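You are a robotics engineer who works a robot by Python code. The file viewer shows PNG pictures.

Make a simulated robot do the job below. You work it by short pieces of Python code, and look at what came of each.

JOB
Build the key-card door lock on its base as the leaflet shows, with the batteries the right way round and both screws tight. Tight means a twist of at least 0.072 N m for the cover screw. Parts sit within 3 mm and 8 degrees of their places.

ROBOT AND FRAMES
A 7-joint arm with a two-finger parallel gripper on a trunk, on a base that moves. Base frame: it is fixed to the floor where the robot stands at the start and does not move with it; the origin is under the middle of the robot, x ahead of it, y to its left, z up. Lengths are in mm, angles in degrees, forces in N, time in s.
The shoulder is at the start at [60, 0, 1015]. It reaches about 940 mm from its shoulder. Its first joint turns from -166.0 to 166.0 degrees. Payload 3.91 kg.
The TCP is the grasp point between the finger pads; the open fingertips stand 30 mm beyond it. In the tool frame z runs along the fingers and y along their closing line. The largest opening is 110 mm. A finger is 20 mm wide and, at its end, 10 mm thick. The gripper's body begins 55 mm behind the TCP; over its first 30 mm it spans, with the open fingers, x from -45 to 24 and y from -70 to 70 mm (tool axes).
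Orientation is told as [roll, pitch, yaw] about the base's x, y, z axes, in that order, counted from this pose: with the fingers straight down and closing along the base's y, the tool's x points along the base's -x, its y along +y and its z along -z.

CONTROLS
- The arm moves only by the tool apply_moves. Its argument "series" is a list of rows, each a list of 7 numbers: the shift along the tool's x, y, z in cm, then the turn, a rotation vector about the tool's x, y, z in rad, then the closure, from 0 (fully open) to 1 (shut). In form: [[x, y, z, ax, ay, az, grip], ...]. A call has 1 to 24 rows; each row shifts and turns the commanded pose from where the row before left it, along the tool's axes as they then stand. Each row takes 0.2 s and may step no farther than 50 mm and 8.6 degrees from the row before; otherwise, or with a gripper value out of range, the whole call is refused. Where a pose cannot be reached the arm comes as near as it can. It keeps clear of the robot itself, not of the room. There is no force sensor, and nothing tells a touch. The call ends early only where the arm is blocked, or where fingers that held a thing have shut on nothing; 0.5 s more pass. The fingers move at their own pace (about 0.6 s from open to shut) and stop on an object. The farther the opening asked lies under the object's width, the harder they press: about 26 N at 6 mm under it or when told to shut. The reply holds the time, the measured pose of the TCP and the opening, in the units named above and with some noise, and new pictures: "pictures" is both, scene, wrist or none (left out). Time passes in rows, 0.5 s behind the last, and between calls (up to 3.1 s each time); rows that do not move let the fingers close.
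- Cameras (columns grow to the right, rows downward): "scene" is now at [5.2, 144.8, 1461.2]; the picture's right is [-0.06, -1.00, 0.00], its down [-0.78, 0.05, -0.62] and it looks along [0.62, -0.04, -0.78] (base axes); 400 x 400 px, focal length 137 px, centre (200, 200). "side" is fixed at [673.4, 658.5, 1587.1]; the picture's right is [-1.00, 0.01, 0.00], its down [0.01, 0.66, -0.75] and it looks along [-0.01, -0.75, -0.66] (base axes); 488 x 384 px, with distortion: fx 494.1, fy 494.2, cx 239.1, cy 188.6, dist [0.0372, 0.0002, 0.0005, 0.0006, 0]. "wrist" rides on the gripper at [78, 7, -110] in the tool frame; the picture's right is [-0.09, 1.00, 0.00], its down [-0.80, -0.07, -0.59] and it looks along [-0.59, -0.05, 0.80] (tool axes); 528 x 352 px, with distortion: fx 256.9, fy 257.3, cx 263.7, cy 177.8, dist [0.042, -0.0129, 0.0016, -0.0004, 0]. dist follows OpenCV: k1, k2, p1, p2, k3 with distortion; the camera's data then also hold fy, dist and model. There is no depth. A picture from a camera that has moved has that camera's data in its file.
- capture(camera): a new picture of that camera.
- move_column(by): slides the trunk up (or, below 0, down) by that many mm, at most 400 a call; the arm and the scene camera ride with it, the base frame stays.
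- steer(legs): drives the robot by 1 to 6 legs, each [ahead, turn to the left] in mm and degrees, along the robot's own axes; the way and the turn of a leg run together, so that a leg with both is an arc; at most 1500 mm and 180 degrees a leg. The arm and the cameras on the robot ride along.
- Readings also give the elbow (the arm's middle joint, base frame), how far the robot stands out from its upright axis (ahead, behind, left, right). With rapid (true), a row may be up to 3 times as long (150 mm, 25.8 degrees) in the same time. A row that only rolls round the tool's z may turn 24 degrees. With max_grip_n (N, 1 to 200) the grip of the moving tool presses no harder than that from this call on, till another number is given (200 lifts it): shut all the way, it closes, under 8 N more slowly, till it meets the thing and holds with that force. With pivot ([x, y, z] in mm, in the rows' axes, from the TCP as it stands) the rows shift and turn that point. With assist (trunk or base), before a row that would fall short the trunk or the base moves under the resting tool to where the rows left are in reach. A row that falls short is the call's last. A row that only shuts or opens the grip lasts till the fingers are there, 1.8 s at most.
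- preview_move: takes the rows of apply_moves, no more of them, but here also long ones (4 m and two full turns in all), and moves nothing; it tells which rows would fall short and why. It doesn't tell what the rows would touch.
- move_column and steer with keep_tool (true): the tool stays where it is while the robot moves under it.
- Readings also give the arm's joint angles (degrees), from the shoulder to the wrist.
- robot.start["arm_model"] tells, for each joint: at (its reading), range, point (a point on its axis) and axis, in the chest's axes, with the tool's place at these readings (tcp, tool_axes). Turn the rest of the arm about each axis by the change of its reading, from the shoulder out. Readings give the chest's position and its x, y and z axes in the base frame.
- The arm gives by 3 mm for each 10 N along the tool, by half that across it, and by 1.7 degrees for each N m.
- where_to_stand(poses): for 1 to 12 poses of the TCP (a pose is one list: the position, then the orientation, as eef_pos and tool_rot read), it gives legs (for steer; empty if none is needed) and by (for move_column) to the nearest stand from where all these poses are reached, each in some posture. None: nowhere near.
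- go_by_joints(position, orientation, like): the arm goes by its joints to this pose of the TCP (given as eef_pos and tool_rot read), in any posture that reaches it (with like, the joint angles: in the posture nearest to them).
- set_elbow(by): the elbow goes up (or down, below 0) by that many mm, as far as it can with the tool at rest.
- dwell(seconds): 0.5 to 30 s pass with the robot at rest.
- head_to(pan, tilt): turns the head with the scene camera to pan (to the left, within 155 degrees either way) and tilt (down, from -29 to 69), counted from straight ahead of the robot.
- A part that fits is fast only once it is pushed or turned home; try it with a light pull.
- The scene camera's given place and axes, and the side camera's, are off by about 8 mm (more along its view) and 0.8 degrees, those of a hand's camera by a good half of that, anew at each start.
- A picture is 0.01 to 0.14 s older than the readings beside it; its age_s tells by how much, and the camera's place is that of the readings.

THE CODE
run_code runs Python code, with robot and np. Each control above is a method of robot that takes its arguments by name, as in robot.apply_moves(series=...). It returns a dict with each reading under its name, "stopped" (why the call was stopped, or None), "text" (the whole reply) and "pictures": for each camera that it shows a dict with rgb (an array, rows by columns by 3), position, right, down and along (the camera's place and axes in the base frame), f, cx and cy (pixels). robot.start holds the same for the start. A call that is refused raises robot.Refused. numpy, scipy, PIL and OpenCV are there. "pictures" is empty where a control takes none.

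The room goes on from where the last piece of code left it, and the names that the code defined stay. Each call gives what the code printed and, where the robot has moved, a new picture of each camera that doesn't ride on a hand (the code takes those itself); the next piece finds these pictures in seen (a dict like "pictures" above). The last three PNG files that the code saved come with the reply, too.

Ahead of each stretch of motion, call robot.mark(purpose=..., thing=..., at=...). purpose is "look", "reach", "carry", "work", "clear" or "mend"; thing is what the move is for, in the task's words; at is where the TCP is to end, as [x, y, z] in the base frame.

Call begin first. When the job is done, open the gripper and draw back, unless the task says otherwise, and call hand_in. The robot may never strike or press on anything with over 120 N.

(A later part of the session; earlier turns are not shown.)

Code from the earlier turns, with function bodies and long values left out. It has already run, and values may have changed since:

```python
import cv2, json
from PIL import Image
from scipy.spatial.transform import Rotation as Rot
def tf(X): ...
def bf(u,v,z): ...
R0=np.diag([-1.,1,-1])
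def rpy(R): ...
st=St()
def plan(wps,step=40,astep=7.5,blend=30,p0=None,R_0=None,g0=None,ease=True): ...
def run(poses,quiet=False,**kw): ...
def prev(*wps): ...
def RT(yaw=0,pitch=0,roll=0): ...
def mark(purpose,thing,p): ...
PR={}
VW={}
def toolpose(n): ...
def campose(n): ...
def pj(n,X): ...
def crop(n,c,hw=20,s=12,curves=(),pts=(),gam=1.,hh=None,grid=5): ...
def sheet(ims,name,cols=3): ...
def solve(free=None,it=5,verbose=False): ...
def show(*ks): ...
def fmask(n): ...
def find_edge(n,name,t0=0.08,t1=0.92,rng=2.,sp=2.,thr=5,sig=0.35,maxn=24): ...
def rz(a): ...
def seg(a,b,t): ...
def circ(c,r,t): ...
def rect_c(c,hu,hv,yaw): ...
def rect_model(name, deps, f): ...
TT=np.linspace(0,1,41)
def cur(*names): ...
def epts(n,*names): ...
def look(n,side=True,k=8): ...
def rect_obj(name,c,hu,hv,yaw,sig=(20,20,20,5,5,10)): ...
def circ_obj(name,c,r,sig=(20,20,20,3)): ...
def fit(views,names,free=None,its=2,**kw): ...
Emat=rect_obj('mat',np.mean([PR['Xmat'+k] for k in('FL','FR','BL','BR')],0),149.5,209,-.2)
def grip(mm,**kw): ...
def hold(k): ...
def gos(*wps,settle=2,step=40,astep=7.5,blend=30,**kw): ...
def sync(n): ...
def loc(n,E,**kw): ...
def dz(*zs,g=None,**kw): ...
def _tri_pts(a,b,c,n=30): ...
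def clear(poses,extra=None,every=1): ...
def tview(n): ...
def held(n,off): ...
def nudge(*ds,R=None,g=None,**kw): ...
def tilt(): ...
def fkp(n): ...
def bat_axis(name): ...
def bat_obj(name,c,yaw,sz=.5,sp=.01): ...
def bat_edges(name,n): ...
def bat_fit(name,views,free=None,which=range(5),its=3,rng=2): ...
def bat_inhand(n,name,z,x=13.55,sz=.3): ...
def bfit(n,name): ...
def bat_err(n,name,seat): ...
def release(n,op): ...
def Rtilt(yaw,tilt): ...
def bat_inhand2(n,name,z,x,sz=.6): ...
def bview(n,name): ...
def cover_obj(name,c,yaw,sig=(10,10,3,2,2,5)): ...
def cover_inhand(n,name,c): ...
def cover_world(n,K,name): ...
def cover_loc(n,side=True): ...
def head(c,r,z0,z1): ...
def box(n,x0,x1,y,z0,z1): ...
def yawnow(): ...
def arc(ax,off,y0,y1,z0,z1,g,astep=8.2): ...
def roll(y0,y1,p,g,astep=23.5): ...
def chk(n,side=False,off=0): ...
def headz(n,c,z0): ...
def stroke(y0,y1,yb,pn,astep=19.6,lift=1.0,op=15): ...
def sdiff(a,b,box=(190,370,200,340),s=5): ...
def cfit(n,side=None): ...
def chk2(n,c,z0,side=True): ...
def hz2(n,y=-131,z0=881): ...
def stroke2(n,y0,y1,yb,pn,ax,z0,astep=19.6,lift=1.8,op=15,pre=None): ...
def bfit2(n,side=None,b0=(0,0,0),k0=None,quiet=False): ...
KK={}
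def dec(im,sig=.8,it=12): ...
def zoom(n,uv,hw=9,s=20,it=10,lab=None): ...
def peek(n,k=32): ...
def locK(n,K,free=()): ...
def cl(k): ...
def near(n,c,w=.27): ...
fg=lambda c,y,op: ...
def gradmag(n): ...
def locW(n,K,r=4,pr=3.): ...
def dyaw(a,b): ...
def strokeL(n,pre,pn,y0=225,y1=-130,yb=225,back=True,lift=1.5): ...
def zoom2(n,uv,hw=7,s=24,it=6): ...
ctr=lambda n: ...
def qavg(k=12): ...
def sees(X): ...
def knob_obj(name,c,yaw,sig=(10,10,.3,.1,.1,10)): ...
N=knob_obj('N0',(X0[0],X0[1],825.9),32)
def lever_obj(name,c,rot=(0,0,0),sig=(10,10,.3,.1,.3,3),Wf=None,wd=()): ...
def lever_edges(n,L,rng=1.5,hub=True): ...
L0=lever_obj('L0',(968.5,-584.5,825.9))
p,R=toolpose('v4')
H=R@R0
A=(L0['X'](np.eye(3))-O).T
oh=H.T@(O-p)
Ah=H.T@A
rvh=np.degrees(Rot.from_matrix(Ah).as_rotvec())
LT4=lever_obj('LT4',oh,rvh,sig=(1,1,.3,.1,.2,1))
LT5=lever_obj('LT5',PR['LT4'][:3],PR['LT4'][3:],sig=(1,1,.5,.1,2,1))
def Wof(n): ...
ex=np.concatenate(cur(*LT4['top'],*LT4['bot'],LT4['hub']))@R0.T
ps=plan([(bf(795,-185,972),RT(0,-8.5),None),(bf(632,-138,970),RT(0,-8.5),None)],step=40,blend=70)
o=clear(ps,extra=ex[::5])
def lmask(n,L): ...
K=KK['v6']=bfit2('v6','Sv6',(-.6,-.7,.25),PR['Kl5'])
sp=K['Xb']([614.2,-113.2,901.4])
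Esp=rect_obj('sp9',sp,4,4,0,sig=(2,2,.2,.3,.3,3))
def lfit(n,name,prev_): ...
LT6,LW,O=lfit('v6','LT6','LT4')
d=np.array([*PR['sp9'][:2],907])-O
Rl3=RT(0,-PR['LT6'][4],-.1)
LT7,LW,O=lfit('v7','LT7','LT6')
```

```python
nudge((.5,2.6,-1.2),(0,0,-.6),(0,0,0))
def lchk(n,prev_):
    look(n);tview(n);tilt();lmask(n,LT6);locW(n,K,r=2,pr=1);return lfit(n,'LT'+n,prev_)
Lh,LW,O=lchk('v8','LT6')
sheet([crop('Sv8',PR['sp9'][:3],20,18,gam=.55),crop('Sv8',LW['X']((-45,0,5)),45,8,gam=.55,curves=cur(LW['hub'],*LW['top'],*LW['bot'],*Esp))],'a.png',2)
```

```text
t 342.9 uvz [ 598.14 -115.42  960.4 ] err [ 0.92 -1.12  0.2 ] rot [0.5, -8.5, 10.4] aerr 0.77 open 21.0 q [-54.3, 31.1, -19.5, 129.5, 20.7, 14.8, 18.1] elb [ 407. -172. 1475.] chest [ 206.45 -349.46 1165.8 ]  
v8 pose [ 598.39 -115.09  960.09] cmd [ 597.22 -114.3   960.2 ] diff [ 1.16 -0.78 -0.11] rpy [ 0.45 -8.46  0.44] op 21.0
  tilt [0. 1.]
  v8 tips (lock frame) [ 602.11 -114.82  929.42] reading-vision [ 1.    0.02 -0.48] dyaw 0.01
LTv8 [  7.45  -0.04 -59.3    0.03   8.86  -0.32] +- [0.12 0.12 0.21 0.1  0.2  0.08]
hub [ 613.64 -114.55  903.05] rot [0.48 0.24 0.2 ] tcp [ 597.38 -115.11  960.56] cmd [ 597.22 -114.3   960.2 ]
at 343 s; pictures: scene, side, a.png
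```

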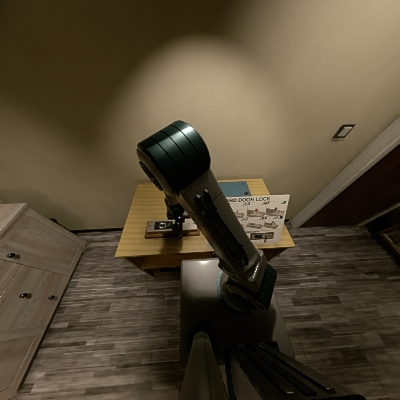

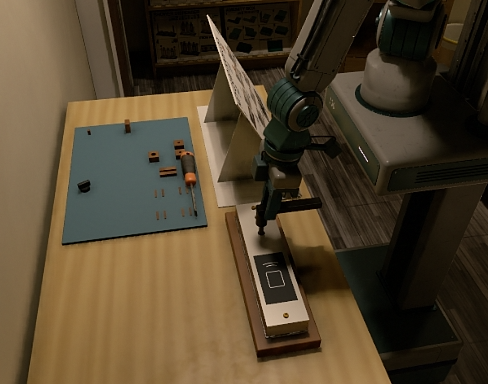

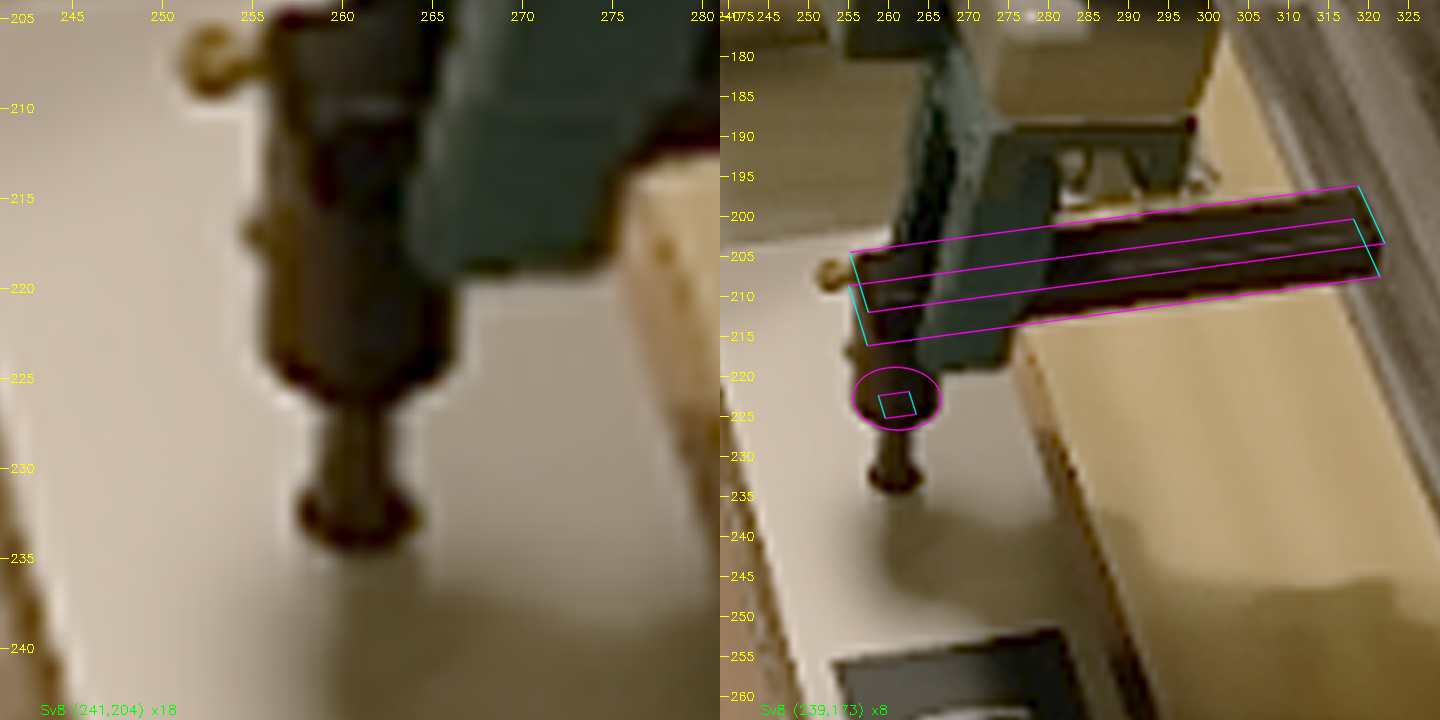

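```python
nudge((0,.4,-2),(0,0,-2),(0,0,-2),(0,0,-2.5),(0,0,0))
Lh,LW,O=lchk('v9','LT6')
sheet([crop('Sv9',PR['sp9'][:3],20,18,gam=.55),crop('Sv9',LW['X']((-45,0,5)),45,8,gam=.55,curves=cur(LW['hub'],*LW['top'],*LW['bot'],*Esp))],'a.png',2)
```

```text
t 344.0 uvz [ 598.21 -116.75  952.2 ] err [ 0.99 -2.85  0.5 ] rot [0.5, -8.4, 10.5] aerr 0.85 open 21.0 q [-53.3, 32.3, -18.2, 129.6, 21.2, 13.4, 17.6] elb [ 415. -170. 1469.] chest [ 206.57 -349.38 1165.8 ]  
v9 pose [ 597.12 -116.31  951.51] cmd [ 597.22 -113.9   951.7 ] diff [-0.1  -2.41 -0.19] rpy [ 0.4  -8.36  0.58] op 21.0
  tilt [2. 3.]
  v9 tips (lock frame) [ 601.72 -115.19  920.24] reading-vision [-0.06 -0.82  0.1 ] dyaw -0.02
LTv9 [  7.37   0.02 -58.91   0.03   8.37  -0.26] +- [0.12 0.12 0.21 0.1  0.21 0.09]
hub [ 612.96 -114.83  894.18] rot [0.5  0.08 0.36] tcp [ 597.18 -115.5   951.41] cmd [ 597.22 -113.9   951.7 ]
at 344 s; pictures: scene, side, a.png
```

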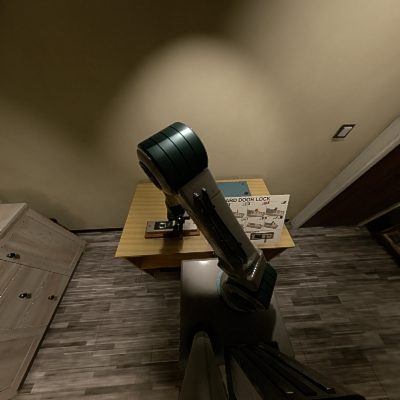

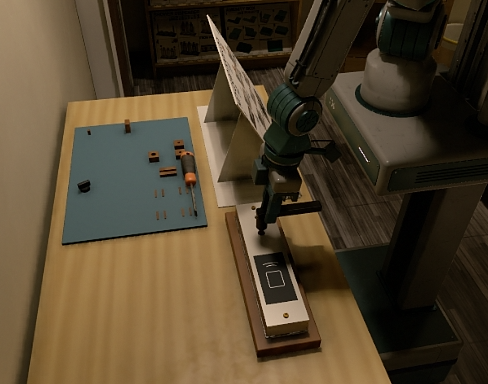

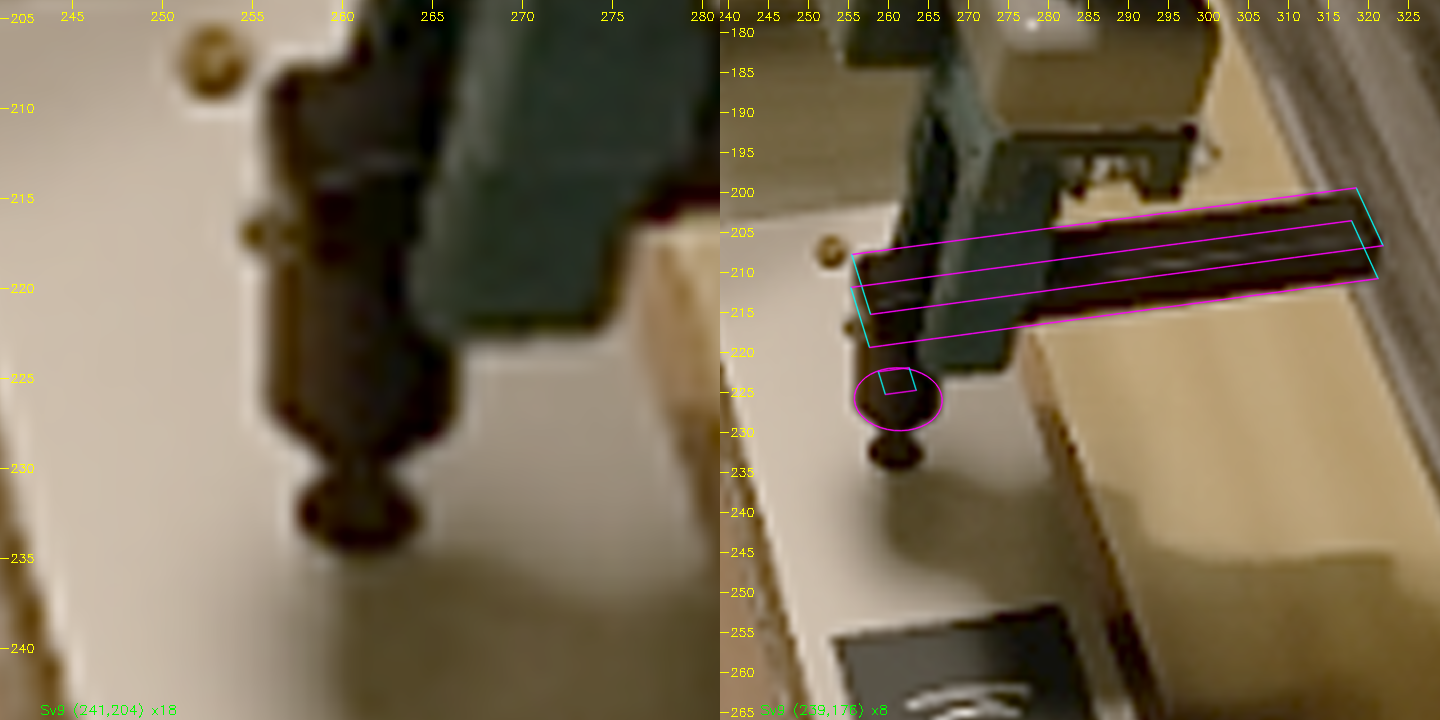

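```python
nudge((.3,.6,-4),(0,.1,-4),(0,0,-4),(0,0,-3),(0,0,-1),(0,0,0))
Lh,LW,O=lchk('v10','LT6')
sheet([crop('Sv10',PR['sp9'][:3],20,18,gam=.55),crop('Sv10',LW['X']((-45,0,5)),45,8,gam=.55,curves=cur(LW['hub'],*LW['top'],*LW['bot'],*Esp))],'a.png',2)
```

```text
t 345.3 uvz [ 596.69 -114.45  936.7 ] err [-0.83 -1.25  1.  ] rot [0.5, -8.5, 10.4] aerr 0.77 open 21.0 q [-51.7, 34.5, -16.1, 129.3, 22.1, 11.2, 17.1] elb [ 427. -167. 1458.] chest [ 206.57 -349.38 1165.8 ]  
v10 pose [ 597.34 -113.84  936.89] cmd [ 597.52 -113.2   935.7 ] diff [-0.18 -0.64  1.19] rpy [ 0.44 -8.46  0.45] op 21.0
  tilt [2. 3.]
  v10 tips (lock frame) [ 601.87 -113.72  905.28] reading-vision [0.12 0.12 0.45] dyaw -0.06
LTv10 [  7.36   0.1  -59.17   0.04   8.8   -0.25] +- [0.12 0.12 0.2  0.1  0.21 0.08]
hub [ 613.24 -113.36  879.01] rot [0.41 0.3  0.2 ] tcp [ 597.22 -113.96  936.44] cmd [ 597.52 -113.2   935.7 ]
at 345 s; pictures: scene, side, a.png
```

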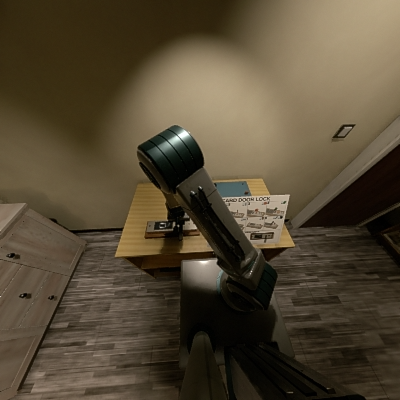

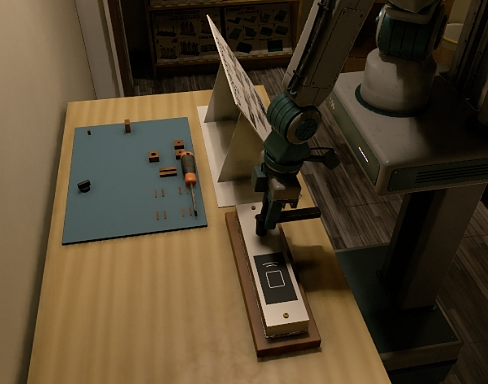

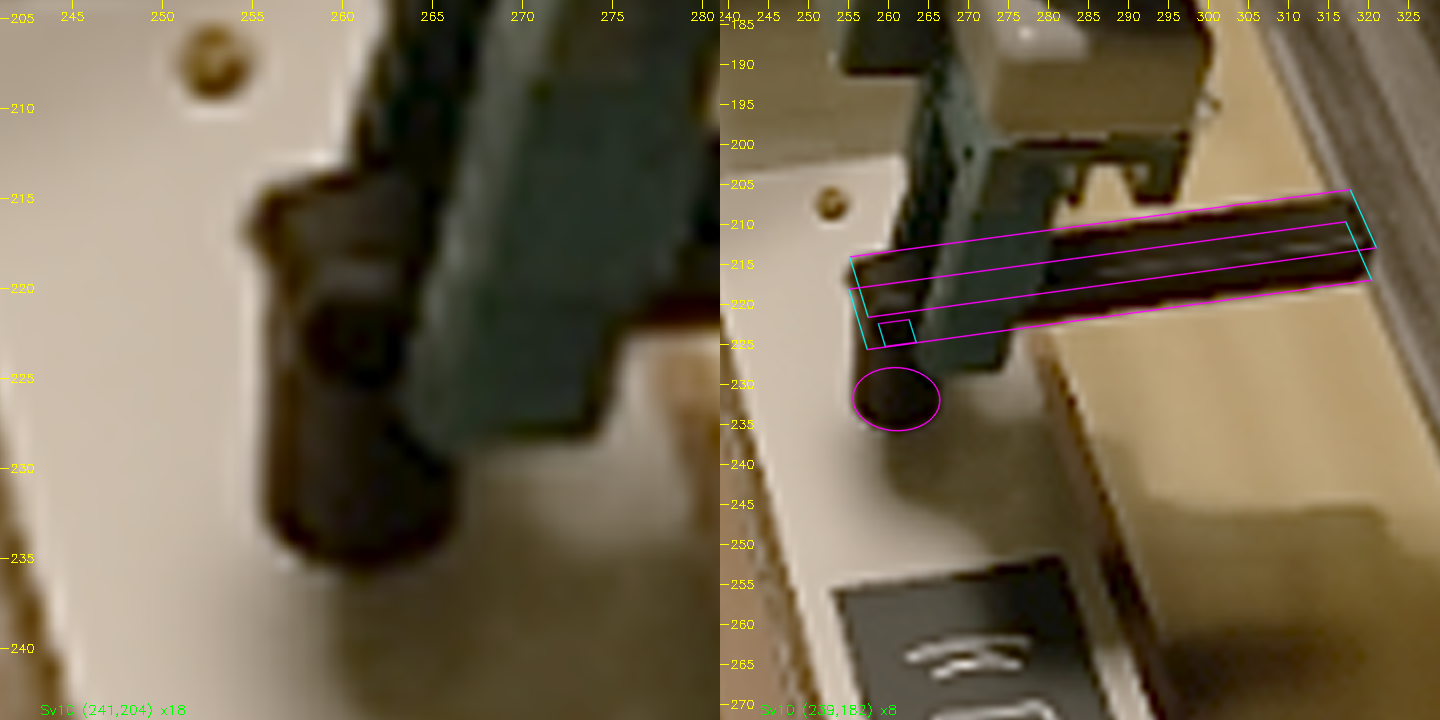

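```python
mark('work','lever',st.p+[0,0,-5])
nudge((0,-.2,-2.5),(0,0,-2.5),(0,0,-2),(0,0,0))
Lh,LW,O=lchk('v11','LT6')
nudge((0,0,-2),(0,0,-2),(0,0,0))
Lh,LW,O=lchk('v12','LT6')
sheet([crop('Sv12',PR['sp9'][:3],20,18,gam=.55),crop('Sv12',LW['X']((-45,0,5)),45,8,gam=.55,curves=cur(LW['hub'],*LW['top'],*LW['bot'],*Esp))],'a.png',2)
```

```text
t 346.2 uvz [ 598.97 -114.75  934.2 ] err [ 1.45 -1.35  5.5 ] rot [0.2, -8.3, 10.5] aerr 0.67 open 21.0 q [-51.5, 35.1, -16.0, 128.9, 22.1, 11.2, 17.0] elb [ 426. -165. 1457.] chest [ 205.62 -350.73 1166.5 ]  
v11 pose [ 599.16 -114.85  934.09] cmd [ 597.52 -113.4   928.7 ] diff [ 1.64 -1.45  5.39] rpy [ 0.21 -8.27  0.47] op 21.0
  tilt [-5. -2.]
  v11 tips (lock frame) [ 602.42 -113.85  902.78] reading-vision [ 1.33 -0.83  0.15] dyaw -0.09
LTv11 [  7.11   0.12 -59.13   0.04   9.27  -0.19] +- [0.12 0.11 0.2  0.1  0.2  0.08]
hub [ 613.49 -113.53  876.48] rot [0.29 0.88 0.23] tcp [ 597.83 -114.02  933.94] cmd [ 597.52 -113.4   928.7 ]
t 346.9 uvz [ 598.76 -114.82  933.9 ] err [ 1.24 -1.41  9.2 ] rot [0.5, -8.6, 10.5] aerr 0.84 open 21.5 q [-51.3, 35.1, -15.8, 129.1, 22.2, 10.5, 17.0] elb [ 427. -160. 1457.] chest [ 205.04 -351.14 1166.5 ]  
v12 pose [ 598.32 -114.45  933.8 ] cmd [ 597.52 -113.4   924.7 ] diff [ 0.79 -1.05  9.1 ] rpy [ 0.46 -8.71  0.49] op 21.5
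  tilt [-11.  -5.]
  v12 tips (lock frame) [ 602.48 -113.82  902.52] reading-vision [ 0.63 -0.37  0.15] dyaw -0.21
LTv12 [  6.99   0.14 -58.98   0.03   9.73  -0.14] +- [0.12 0.12 0.2  0.1  0.2  0.08]
hub [ 613.57 -113.41  876.42] rot [0.46 0.97 0.21] tcp [ 597.68 -114.08  933.65] cmd [ 597.52 -113.4   924.7 ]
at 347 s; pictures: scene, side, a.png
```

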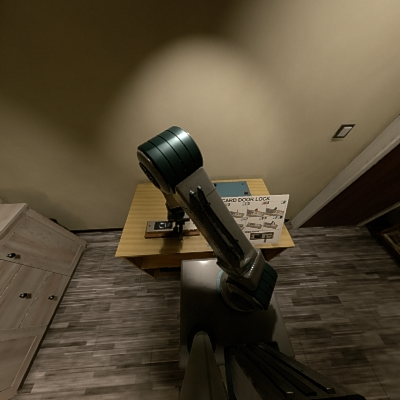

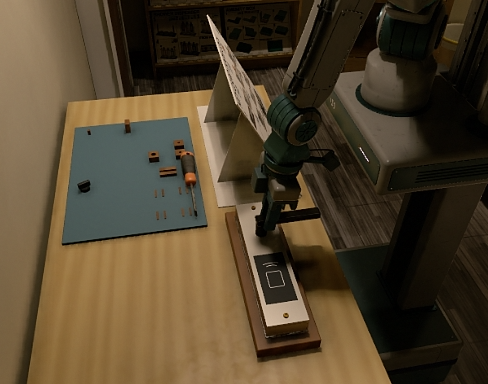

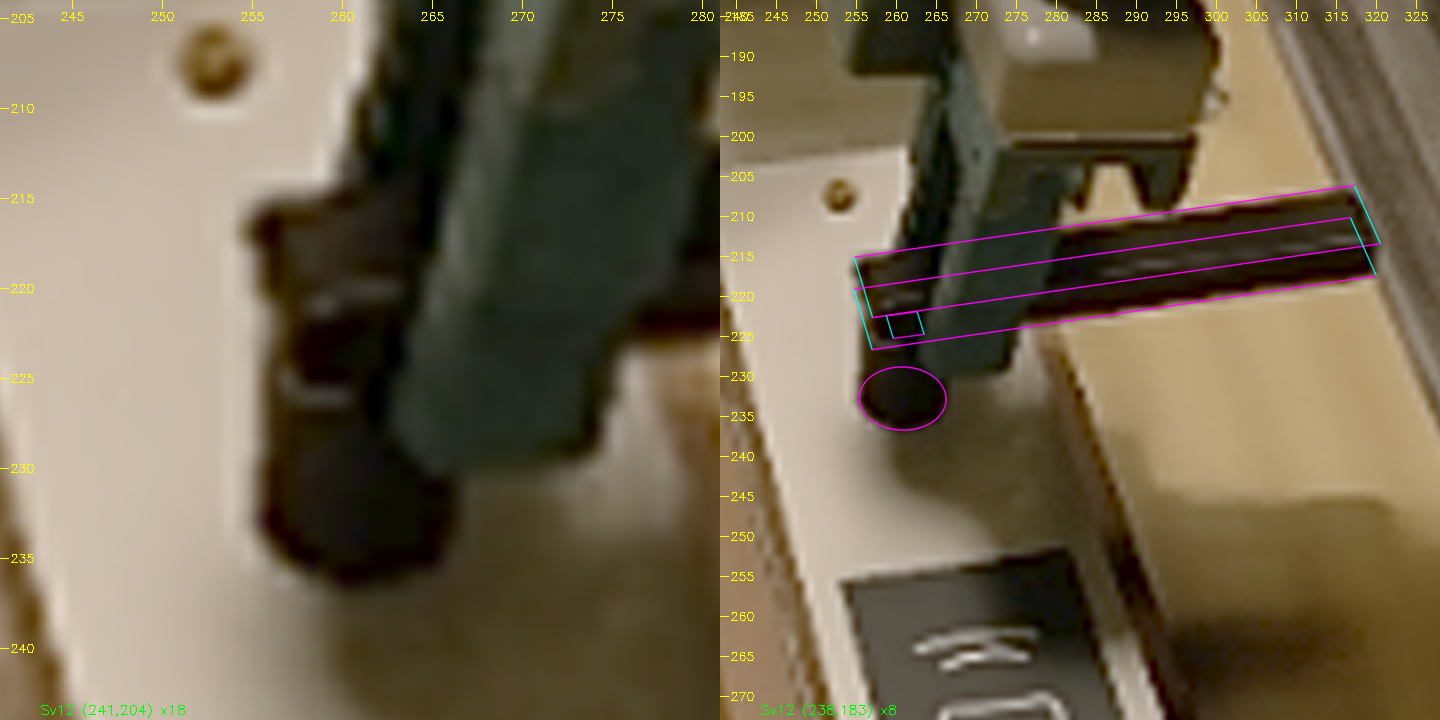

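```python
dz(930,934,936.1,936.1)
Lh,LW,O=lchk('v13','LT6')
sheet([crop('Sv12',PR['sp9'][:3],20,18,gam=.55),crop('Sv13',PR['sp9'][:3],20,18,gam=.55)],'a.png',2)
```

```text
t 347.8 uvz [ 598.87 -114.74  933.9 ] err [ 1.35 -1.33 -2.2 ] rot [0.5, -8.5, 10.5] aerr 0.84 open 21.4 q [-51.5, 34.9, -15.9, 129.3, 22.1, 10.8, 17.1] elb [ 429. -161. 1460.] chest [ 207.83 -350.31 1166.6 ]  
v13 pose [ 598.73 -114.64  933.69] cmd [ 597.52 -113.4   936.1 ] diff [ 1.21 -1.24 -2.41] rpy [ 0.43 -8.5   0.51] op 21.4
  tilt [2. 3.]
  v13 tips (lock frame) [ 602.52 -113.84  902.49] reading-vision [ 0.9  -0.58  0.06] dyaw -0.16
LTv13 [  7.01   0.15 -58.9    0.03   9.58  -0.17] +- [0.12 0.12 0.2  0.1  0.2  0.08]
hub [ 613.54 -113.46  876.44] rot [0.37 1.   0.24] tcp [ 597.82 -114.06  933.64] cmd [ 597.52 -113.4   936.1 ]
at 348 s; pictures: scene, side, a.png
```

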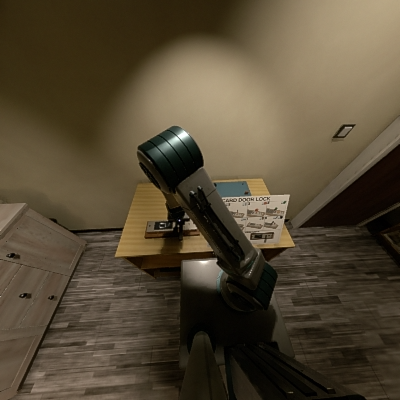

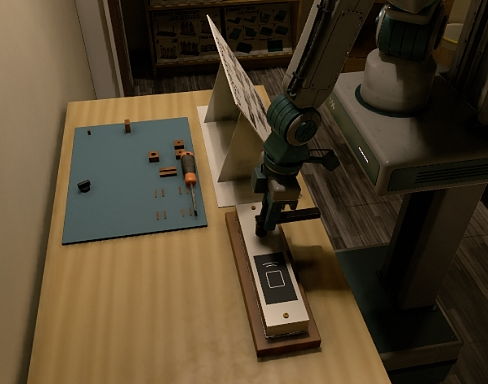

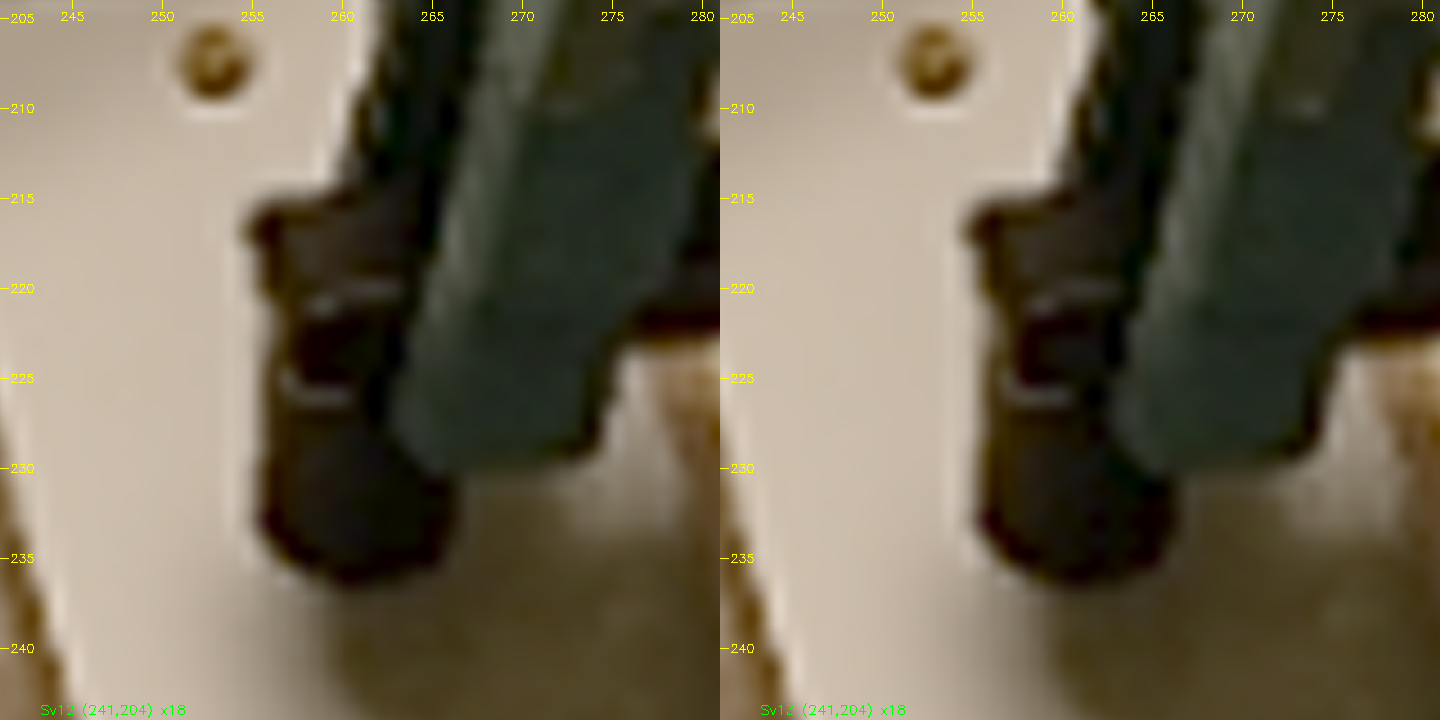

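```python
cN=PR['N0'][:2];RN=RT(25.2)
mark('clear','lever',bf(596,-114,965))
release('v13',36);look('v14');tview('v14')
ps=plan([(bf(595,-114,968),None,None,18),(bf(790,-175,975),RT(8,-4),30),(bf(cN[0]-3,cN[1]-2,925),RN,24),(bf(cN[0]-3,cN[1]-2,893),RN,24,14)],step=40,blend=50)
o=clear(ps+[(bf(*cN,866),RN,1.)]);assert o[:,:3].min()>20
prev((bf(*cN,866),RN))
mark('reach','knob',bf(*cN,866));run(ps+[ps[-1]])
look('n1');tview('n1');EN=N['top']+['N0c']
def nloc(n):
    for it in range(3):
        for k in Emat: find_edge(n,k,rng=2)
        for k in N['top'][1:]: find_edge(n,k,.12,.88,rng=2.5-.5*it,thr=3)
        find_edge(n,'N0b',*near(n,PR['N0'],.24),rng=2.5-.5*it,thr=3);solve(['dp_'+n,'dr_'+n])
    p,R=toolpose(n);print('vis',p,'vs cmd',p-tf(st.p),rpy(R));return p
p=nloc('n1')
sheet([crop('n1',(*cN,838),45,8,gam=.6,curves=cur(*N['top'],'N0c','N0b')),crop('Sn1',(590,-125,890),45,8,gam=.6)],'a.png',2)
```

```text
t 348.6 uvz [ 599.34 -114.41  934.1 ] err [ 1.63 -0.61  0.66] rot [0.5, -8.5, 10.5] aerr 0.84 open 36.6 q [-51.5, 35.0, -15.9, 129.2, 22.1, 10.7, 17.1] elb [ 428. -161. 1454.] chest [ 207.83 -350.31 1166.9 ]  
v14 pose [ 599.18 -114.31  933.88] cmd [ 597.7  -113.8   933.44] diff [ 1.48 -0.51  0.45] rpy [ 0.43 -8.52  0.5 ] op 36.6
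min clearance hand/wrist/arm [50. 65. 65.] ik err 0.0 q end [  2.  78.  -0.  42.   0.  60. -26.] q7 -27.0 62.0 q6min 13.0 q4min 42.0
every row is in reach
t 352.4 uvz [ 968.6  -364.03  892.5 ] err [ 2.96  3.14 -0.5 ] rot [0.3, 0.0, 35.8] aerr 0.67 open 24.1 q [-2.1, 74.7, -10.0, 43.7, 11.2, 62.4, -31.4] elb [ 644. -340. 1230.] chest [ 207.81 -350.41 1166.4 ]  
n1 pose [ 968.66 -363.73  893.29] cmd [ 965.64 -367.17  893.  ] diff [3.02 3.44 0.29] rpy [ 0.31 -0.05 25.82] op 24.1
vis [ 969.22 -363.74  893.98] vs cmd [3.57 3.43 0.98] [ 0.33 -0.09 25.79]
at 352 s; pictures: scene, side, a.png
```

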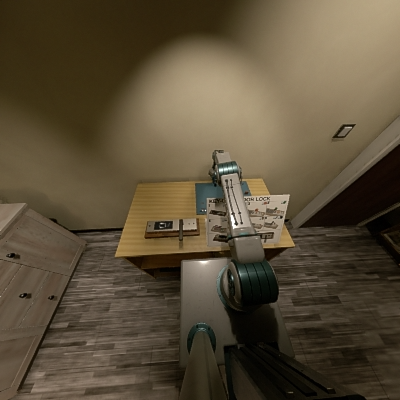

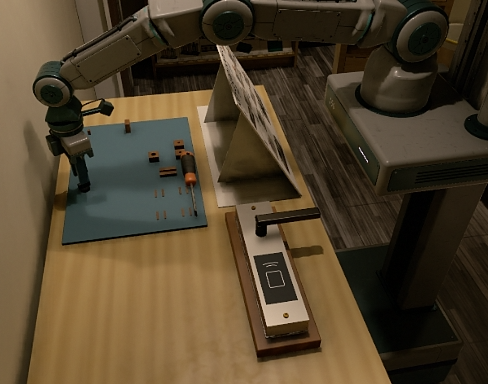

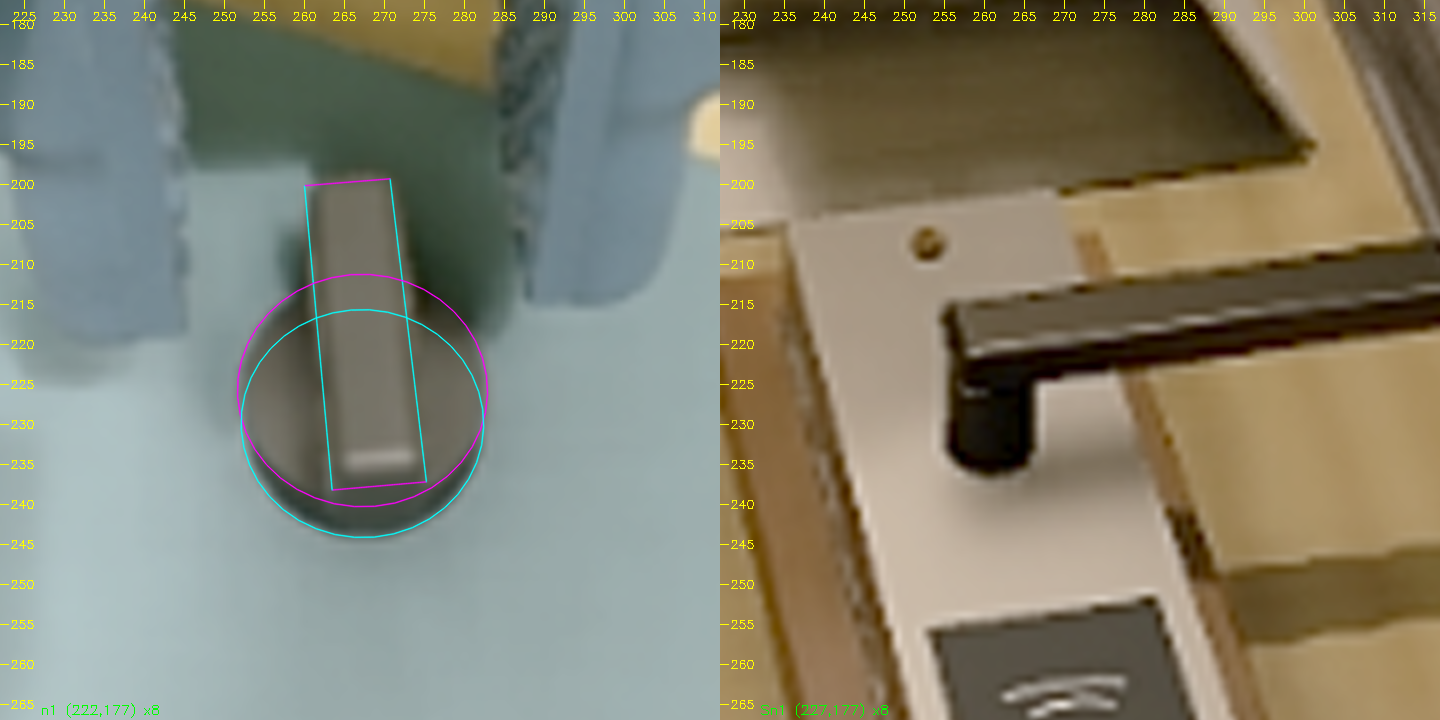

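```python
d=np.array([cN[0]-.8,cN[1],867.3])-p
nudge((d[0]*.7,d[1]*.7,d[2]*.3),(d[0]*.3,d[1]*.3,d[2]*.35),(0,0,d[2]*.25),(0,0,d[2]*.1),(0,0,0),g=16,R=RT(25.2,0,-.25))
look('n2');tview('n2');tilt();p=nloc('n2')
sheet([crop('n2',(*cN,838),45,8,gam=.6),crop('n2',(*cN,838),45,8,gam=.6,curves=cur(*N['top'],'N0c','N0b'))],'a.png',2)
```

```text
t 353.6 uvz [ 968.14 -364.35  866.6 ] err [3.87 4.25 0.28] rot [0.3, 0.0, 35.8] aerr 0.81 open 16.3 q [-1.9, 77.4, -9.7, 42.7, 11.2, 60.7, -31.4] elb [ 645. -341. 1213.] chest [ 207.69 -350.49 1166.4 ]  
n2 pose [ 967.67 -364.55  866.83] cmd [ 964.27 -368.6   866.32] diff [3.4  4.06 0.51] rpy [ 0.32 -0.   25.75] op 16.3
  tilt [0. 1.]
vis [ 967.53 -364.35  866.72] vs cmd [3.26 4.26 0.4 ] [ 0.26 -0.01 25.75]
at 354 s; pictures: scene, side, a.png
```

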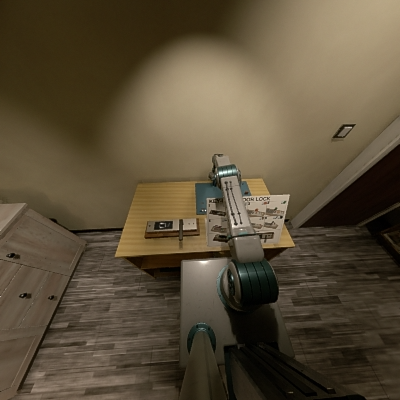

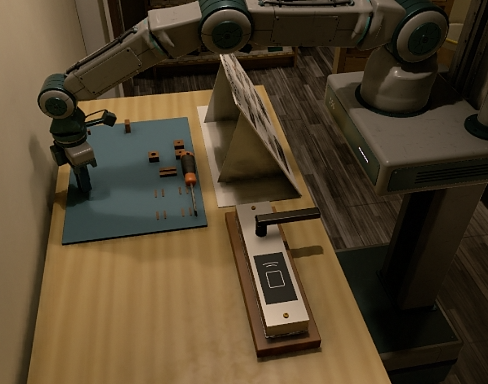

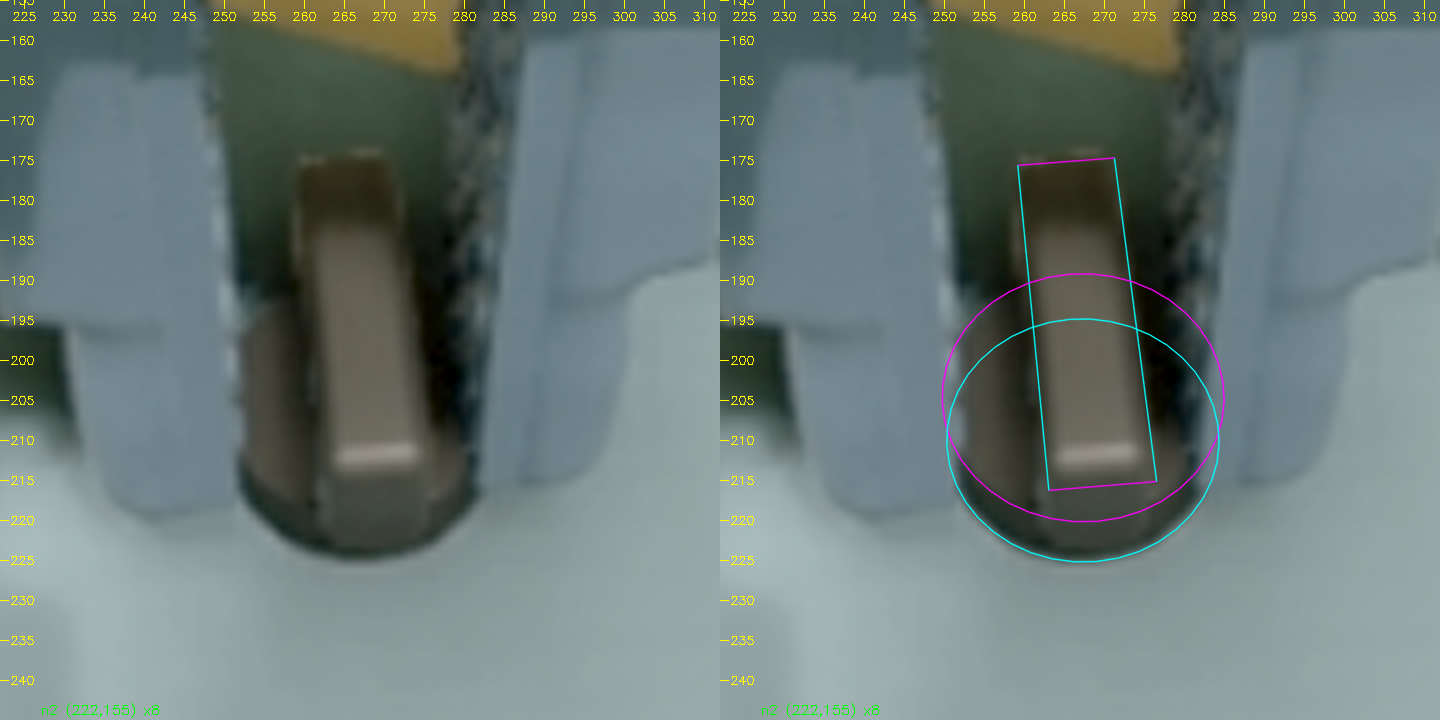

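```python
p1=st.p+bf(.5,-1.,0)
run([(p1,st.R,st.g),(p1,st.R,1.),(p1,st.R,1.)]);look('n3',side=False);tview('n3');p=nloc('n3')
R=toolpose('n3')[1];H=R@R0;oh=H.T@(PR['N0'][:3]-p);print('in hand',oh,np.degrees(Rot.from_matrix(H.T@rz(25.7)).as_rotvec()))
mark('carry','knob',bf(614,-157.5,917))
nudge((0,0,5),(0,0,12),(-3,2,18),(-12,10,22));look('n4');tview('n4')
def nhand(n,name,c):
    t='T'+n;Nh=knob_obj(name,c,0,sig=(1.5,1,.2,.2,.3,1))
    for it in range(3):
        for k in Nh['top'][1:]: find_edge(t,k,.12,.88,rng=1.5,thr=3)
        find_edge(t,name+'b',.33,.67,rng=1.5,thr=3,sp=1);solve([name])
    show(name);return Nh
N3=nhand('n3','NT3',oh);N4=nhand('n4','NT4',oh)
sheet([crop('Tn3',(266,200),36,7,gam=.6,curves=cur(*N3['top'],'NT3b')),crop('Tn4',(266,200),36,7,gam=.6,curves=cur(*N4['top'],'NT4b')),crop('Sn4',held('n4',(0,0,-40)),28,9,gam=.6)],'a.png',2)
Image.fromarray(cv2.resize(VW['n4']['img'],None,fx=2,fy=2,interpolation=cv2.INTER_CUBIC)).save('b.png')
```

```text
t 354.6 uvz [ 966.96 -365.87  866.3 ] err [ 2.19  3.74 -0.02] rot [-0.1, 0.3, 35.9] aerr 0.78 open 7.1 q [-2.0, 77.5, -10.0, 42.7, 11.0, 60.7, -31.2] elb [ 645. -341. 1211.] chest [ 207.79 -350.51 1166.4 ]  
n3 pose [ 967.93 -366.31  865.73] cmd [ 964.77 -369.6   866.32] diff [ 3.16  3.3  -0.58] rpy [-0.14  0.24 25.85] op 7.1
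vis [ 967.77 -365.85  866.08] vs cmd [ 3.    3.75 -0.23] [-0.14  0.22 25.85]
in hand [  1.24   0.33 -39.96] [ 0.14 -0.22 -0.15]
t 355.9 uvz [ 951.18 -353.44  923.5 ] err [1.41 4.17 0.18] rot [-0.1, 0.2, 35.9] aerr 0.74 open 7.1 q [-4.6, 68.0, -11.7, 53.4, 12.3, 59.8, -31.6] elb [ 632. -324. 1274.] chest [ 207.87 -350.62 1166.2 ]  
n4 pose [ 951.99 -353.79  923.84] cmd [ 949.77 -357.6   923.32] diff [2.22 3.81 0.52] rpy [-0.14  0.19 25.81] op 7.1
NT3 [  1.26   0.07 -39.94   0.     0.01   0.04] +- [0.12 0.18 0.2  0.2  0.3  1.  ]
NT4 [  1.25   0.11 -39.94   0.     0.01   0.03] +- [0.12 0.17 0.2  0.2  0.3  1.  ]
at 356 s; pictures: scene, side, a.png, b.png
```

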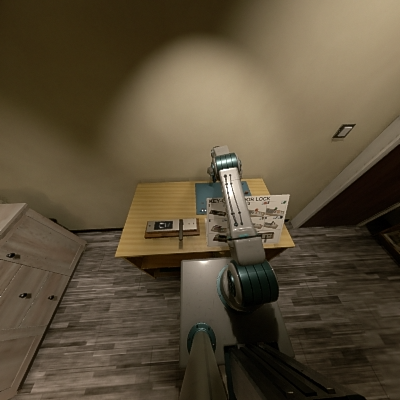

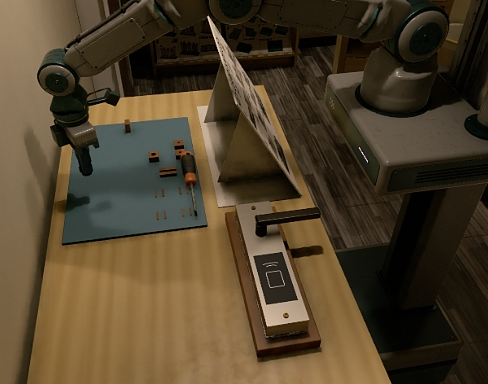

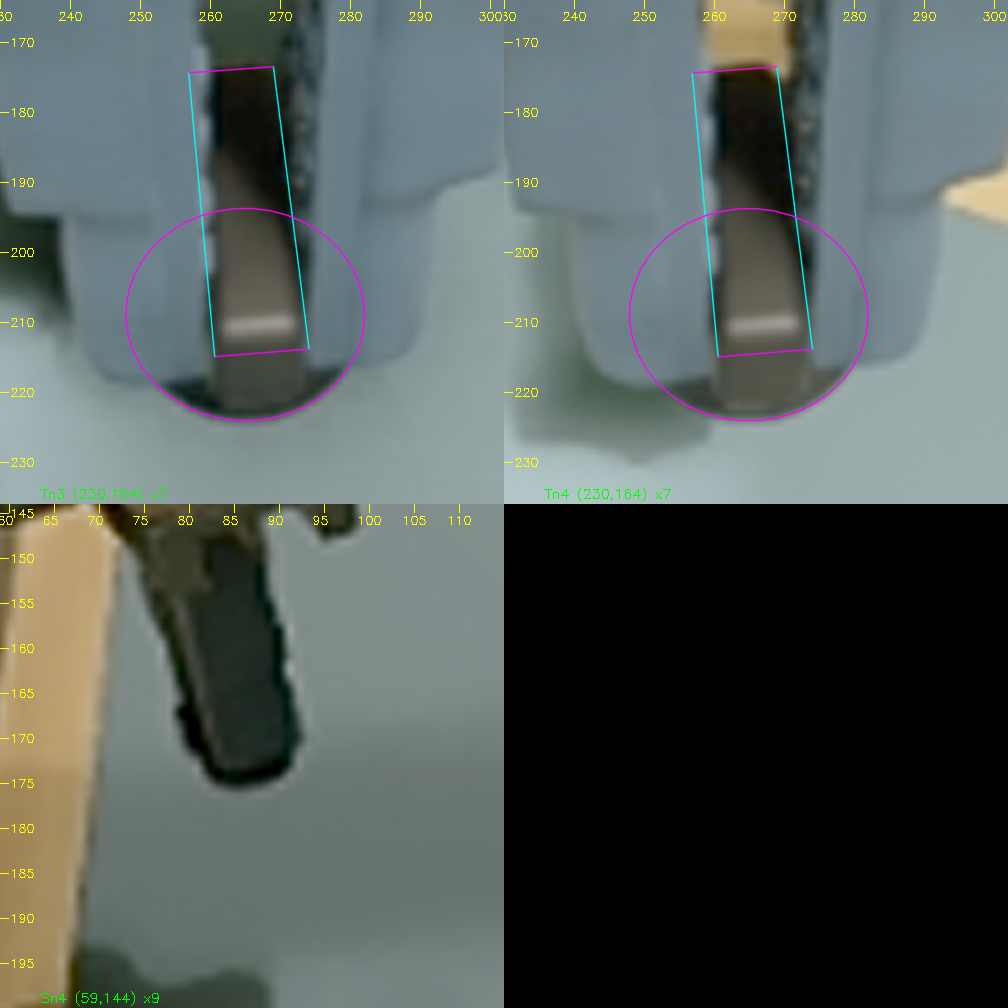

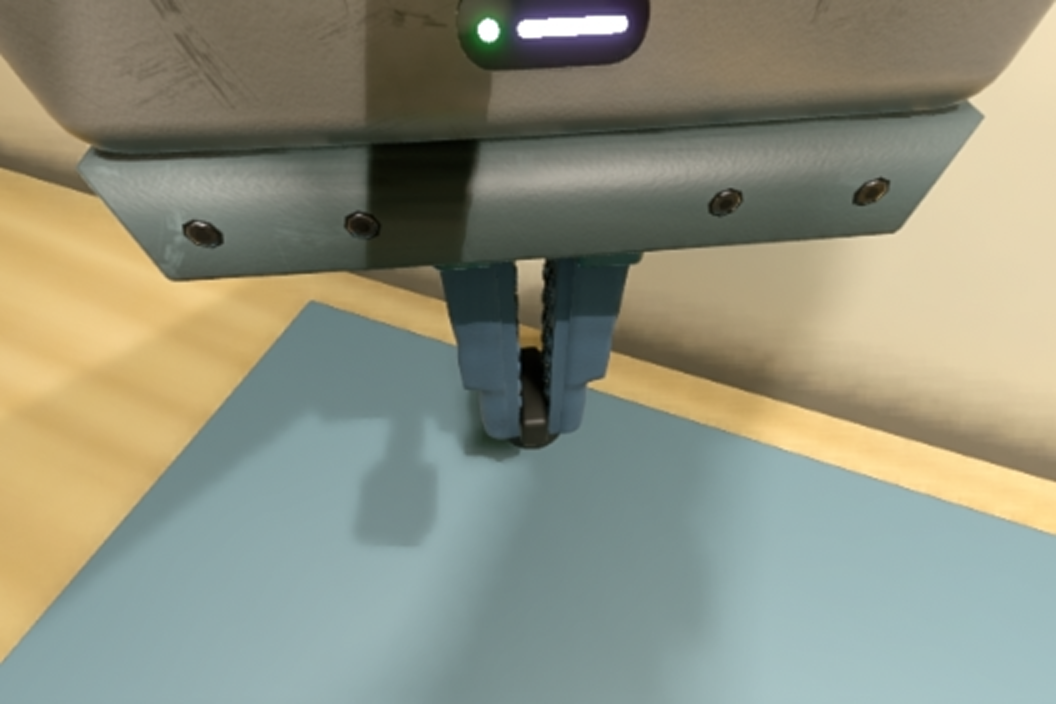

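```python
ps=plan([(bf(775,-172,955),RT(-45),None),(bf(643,-158,932),RT(-90.2),None)],step=40,astep=8,blend=70)
o=clear(ps);assert o[:,:3].min()>15
run(ps+[ps[-1]]);look('n5');tview('n5')
LP=lever_obj('LP',(613.55,-113.6,876.5),(0,0,.2),sig=(2,2,1.5,1,1,2))
def occl(n,P):
    o,R=campose(n);Xc=(P-o)@R;P=P[(Xc[:,2]>20)&(np.hypot(Xc[:,0],Xc[:,1])<1.45*Xc[:,2])]
    m=fmask(n).copy();h=np.zeros_like(m);cv2.fillConvexPoly(h,cv2.convexHull(pj(n,P).round().astype(np.int32)),1);VW[n]['mask0']=VW[n].get('mask0',m);VW[n]['mask']=m*(1-cv2.dilate(h,np.ones((5,5),np.uint8)))
for n in('n5','Sn5'): occl(n,np.concatenate(cur(*LP['top'],*LP['bot'])))
K=KK['n5']=bfit2('n5','Sn5',PR['Bv6'],PR['Kv6'])
pin=K['Xb']([614.2,-156.8,878.3]);print(pin,K['X']((0,-103.3,0)))
sheet([crop(n,pin,12,15,gam=.7,curves=cv) for cv in([],[circ(pin,2.5,TT)]+cur(*K['knob'])) for n in('n5','r26','r25','v14')],'a.png',4)
Image.fromarray(cv2.resize(VW['n5']['img'],None,fx=2,fy=2,interpolation=cv2.INTER_CUBIC)).save('b.png')
```

```text
min clearance hand/wrist/arm [34. 43. 59.] ik err 0.0 q end [-27.  37.  -0. 122.   0.  22. 117.] q7 -21.0 117.0 q6min 22.0 q4min 58.0
t 359.6 uvz [ 641.99 -161.03  932.1 ] err [-1.01 -3.03  0.1 ] rot [-0.4, 0.3, -79.7] aerr 0.71 open 7.1 q [-53.4, 41.7, -32.8, 121.8, 47.2, 30.0, 74.5] elb [ 447. -139. 1431.] chest [ 207.73 -350.29 1167.1 ]  
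n5 pose [ 642.43 -160.66  931.47] cmd [ 643. -158.  932.] diff [-0.57 -2.66 -0.53] rpy [ -0.31   0.29 -89.64] op 7.1
n5 base [-0.54 -0.93  0.24] holes(base frame) [ 612.95 -184.92  614.13   77.08] tips [ 642.41 -160.89  899.85]
[ 614.1  -157.73  878.3 ] [ 612.98 -158.15  875.68]
at 360 s; pictures: scene, side, a.png, b.png
```

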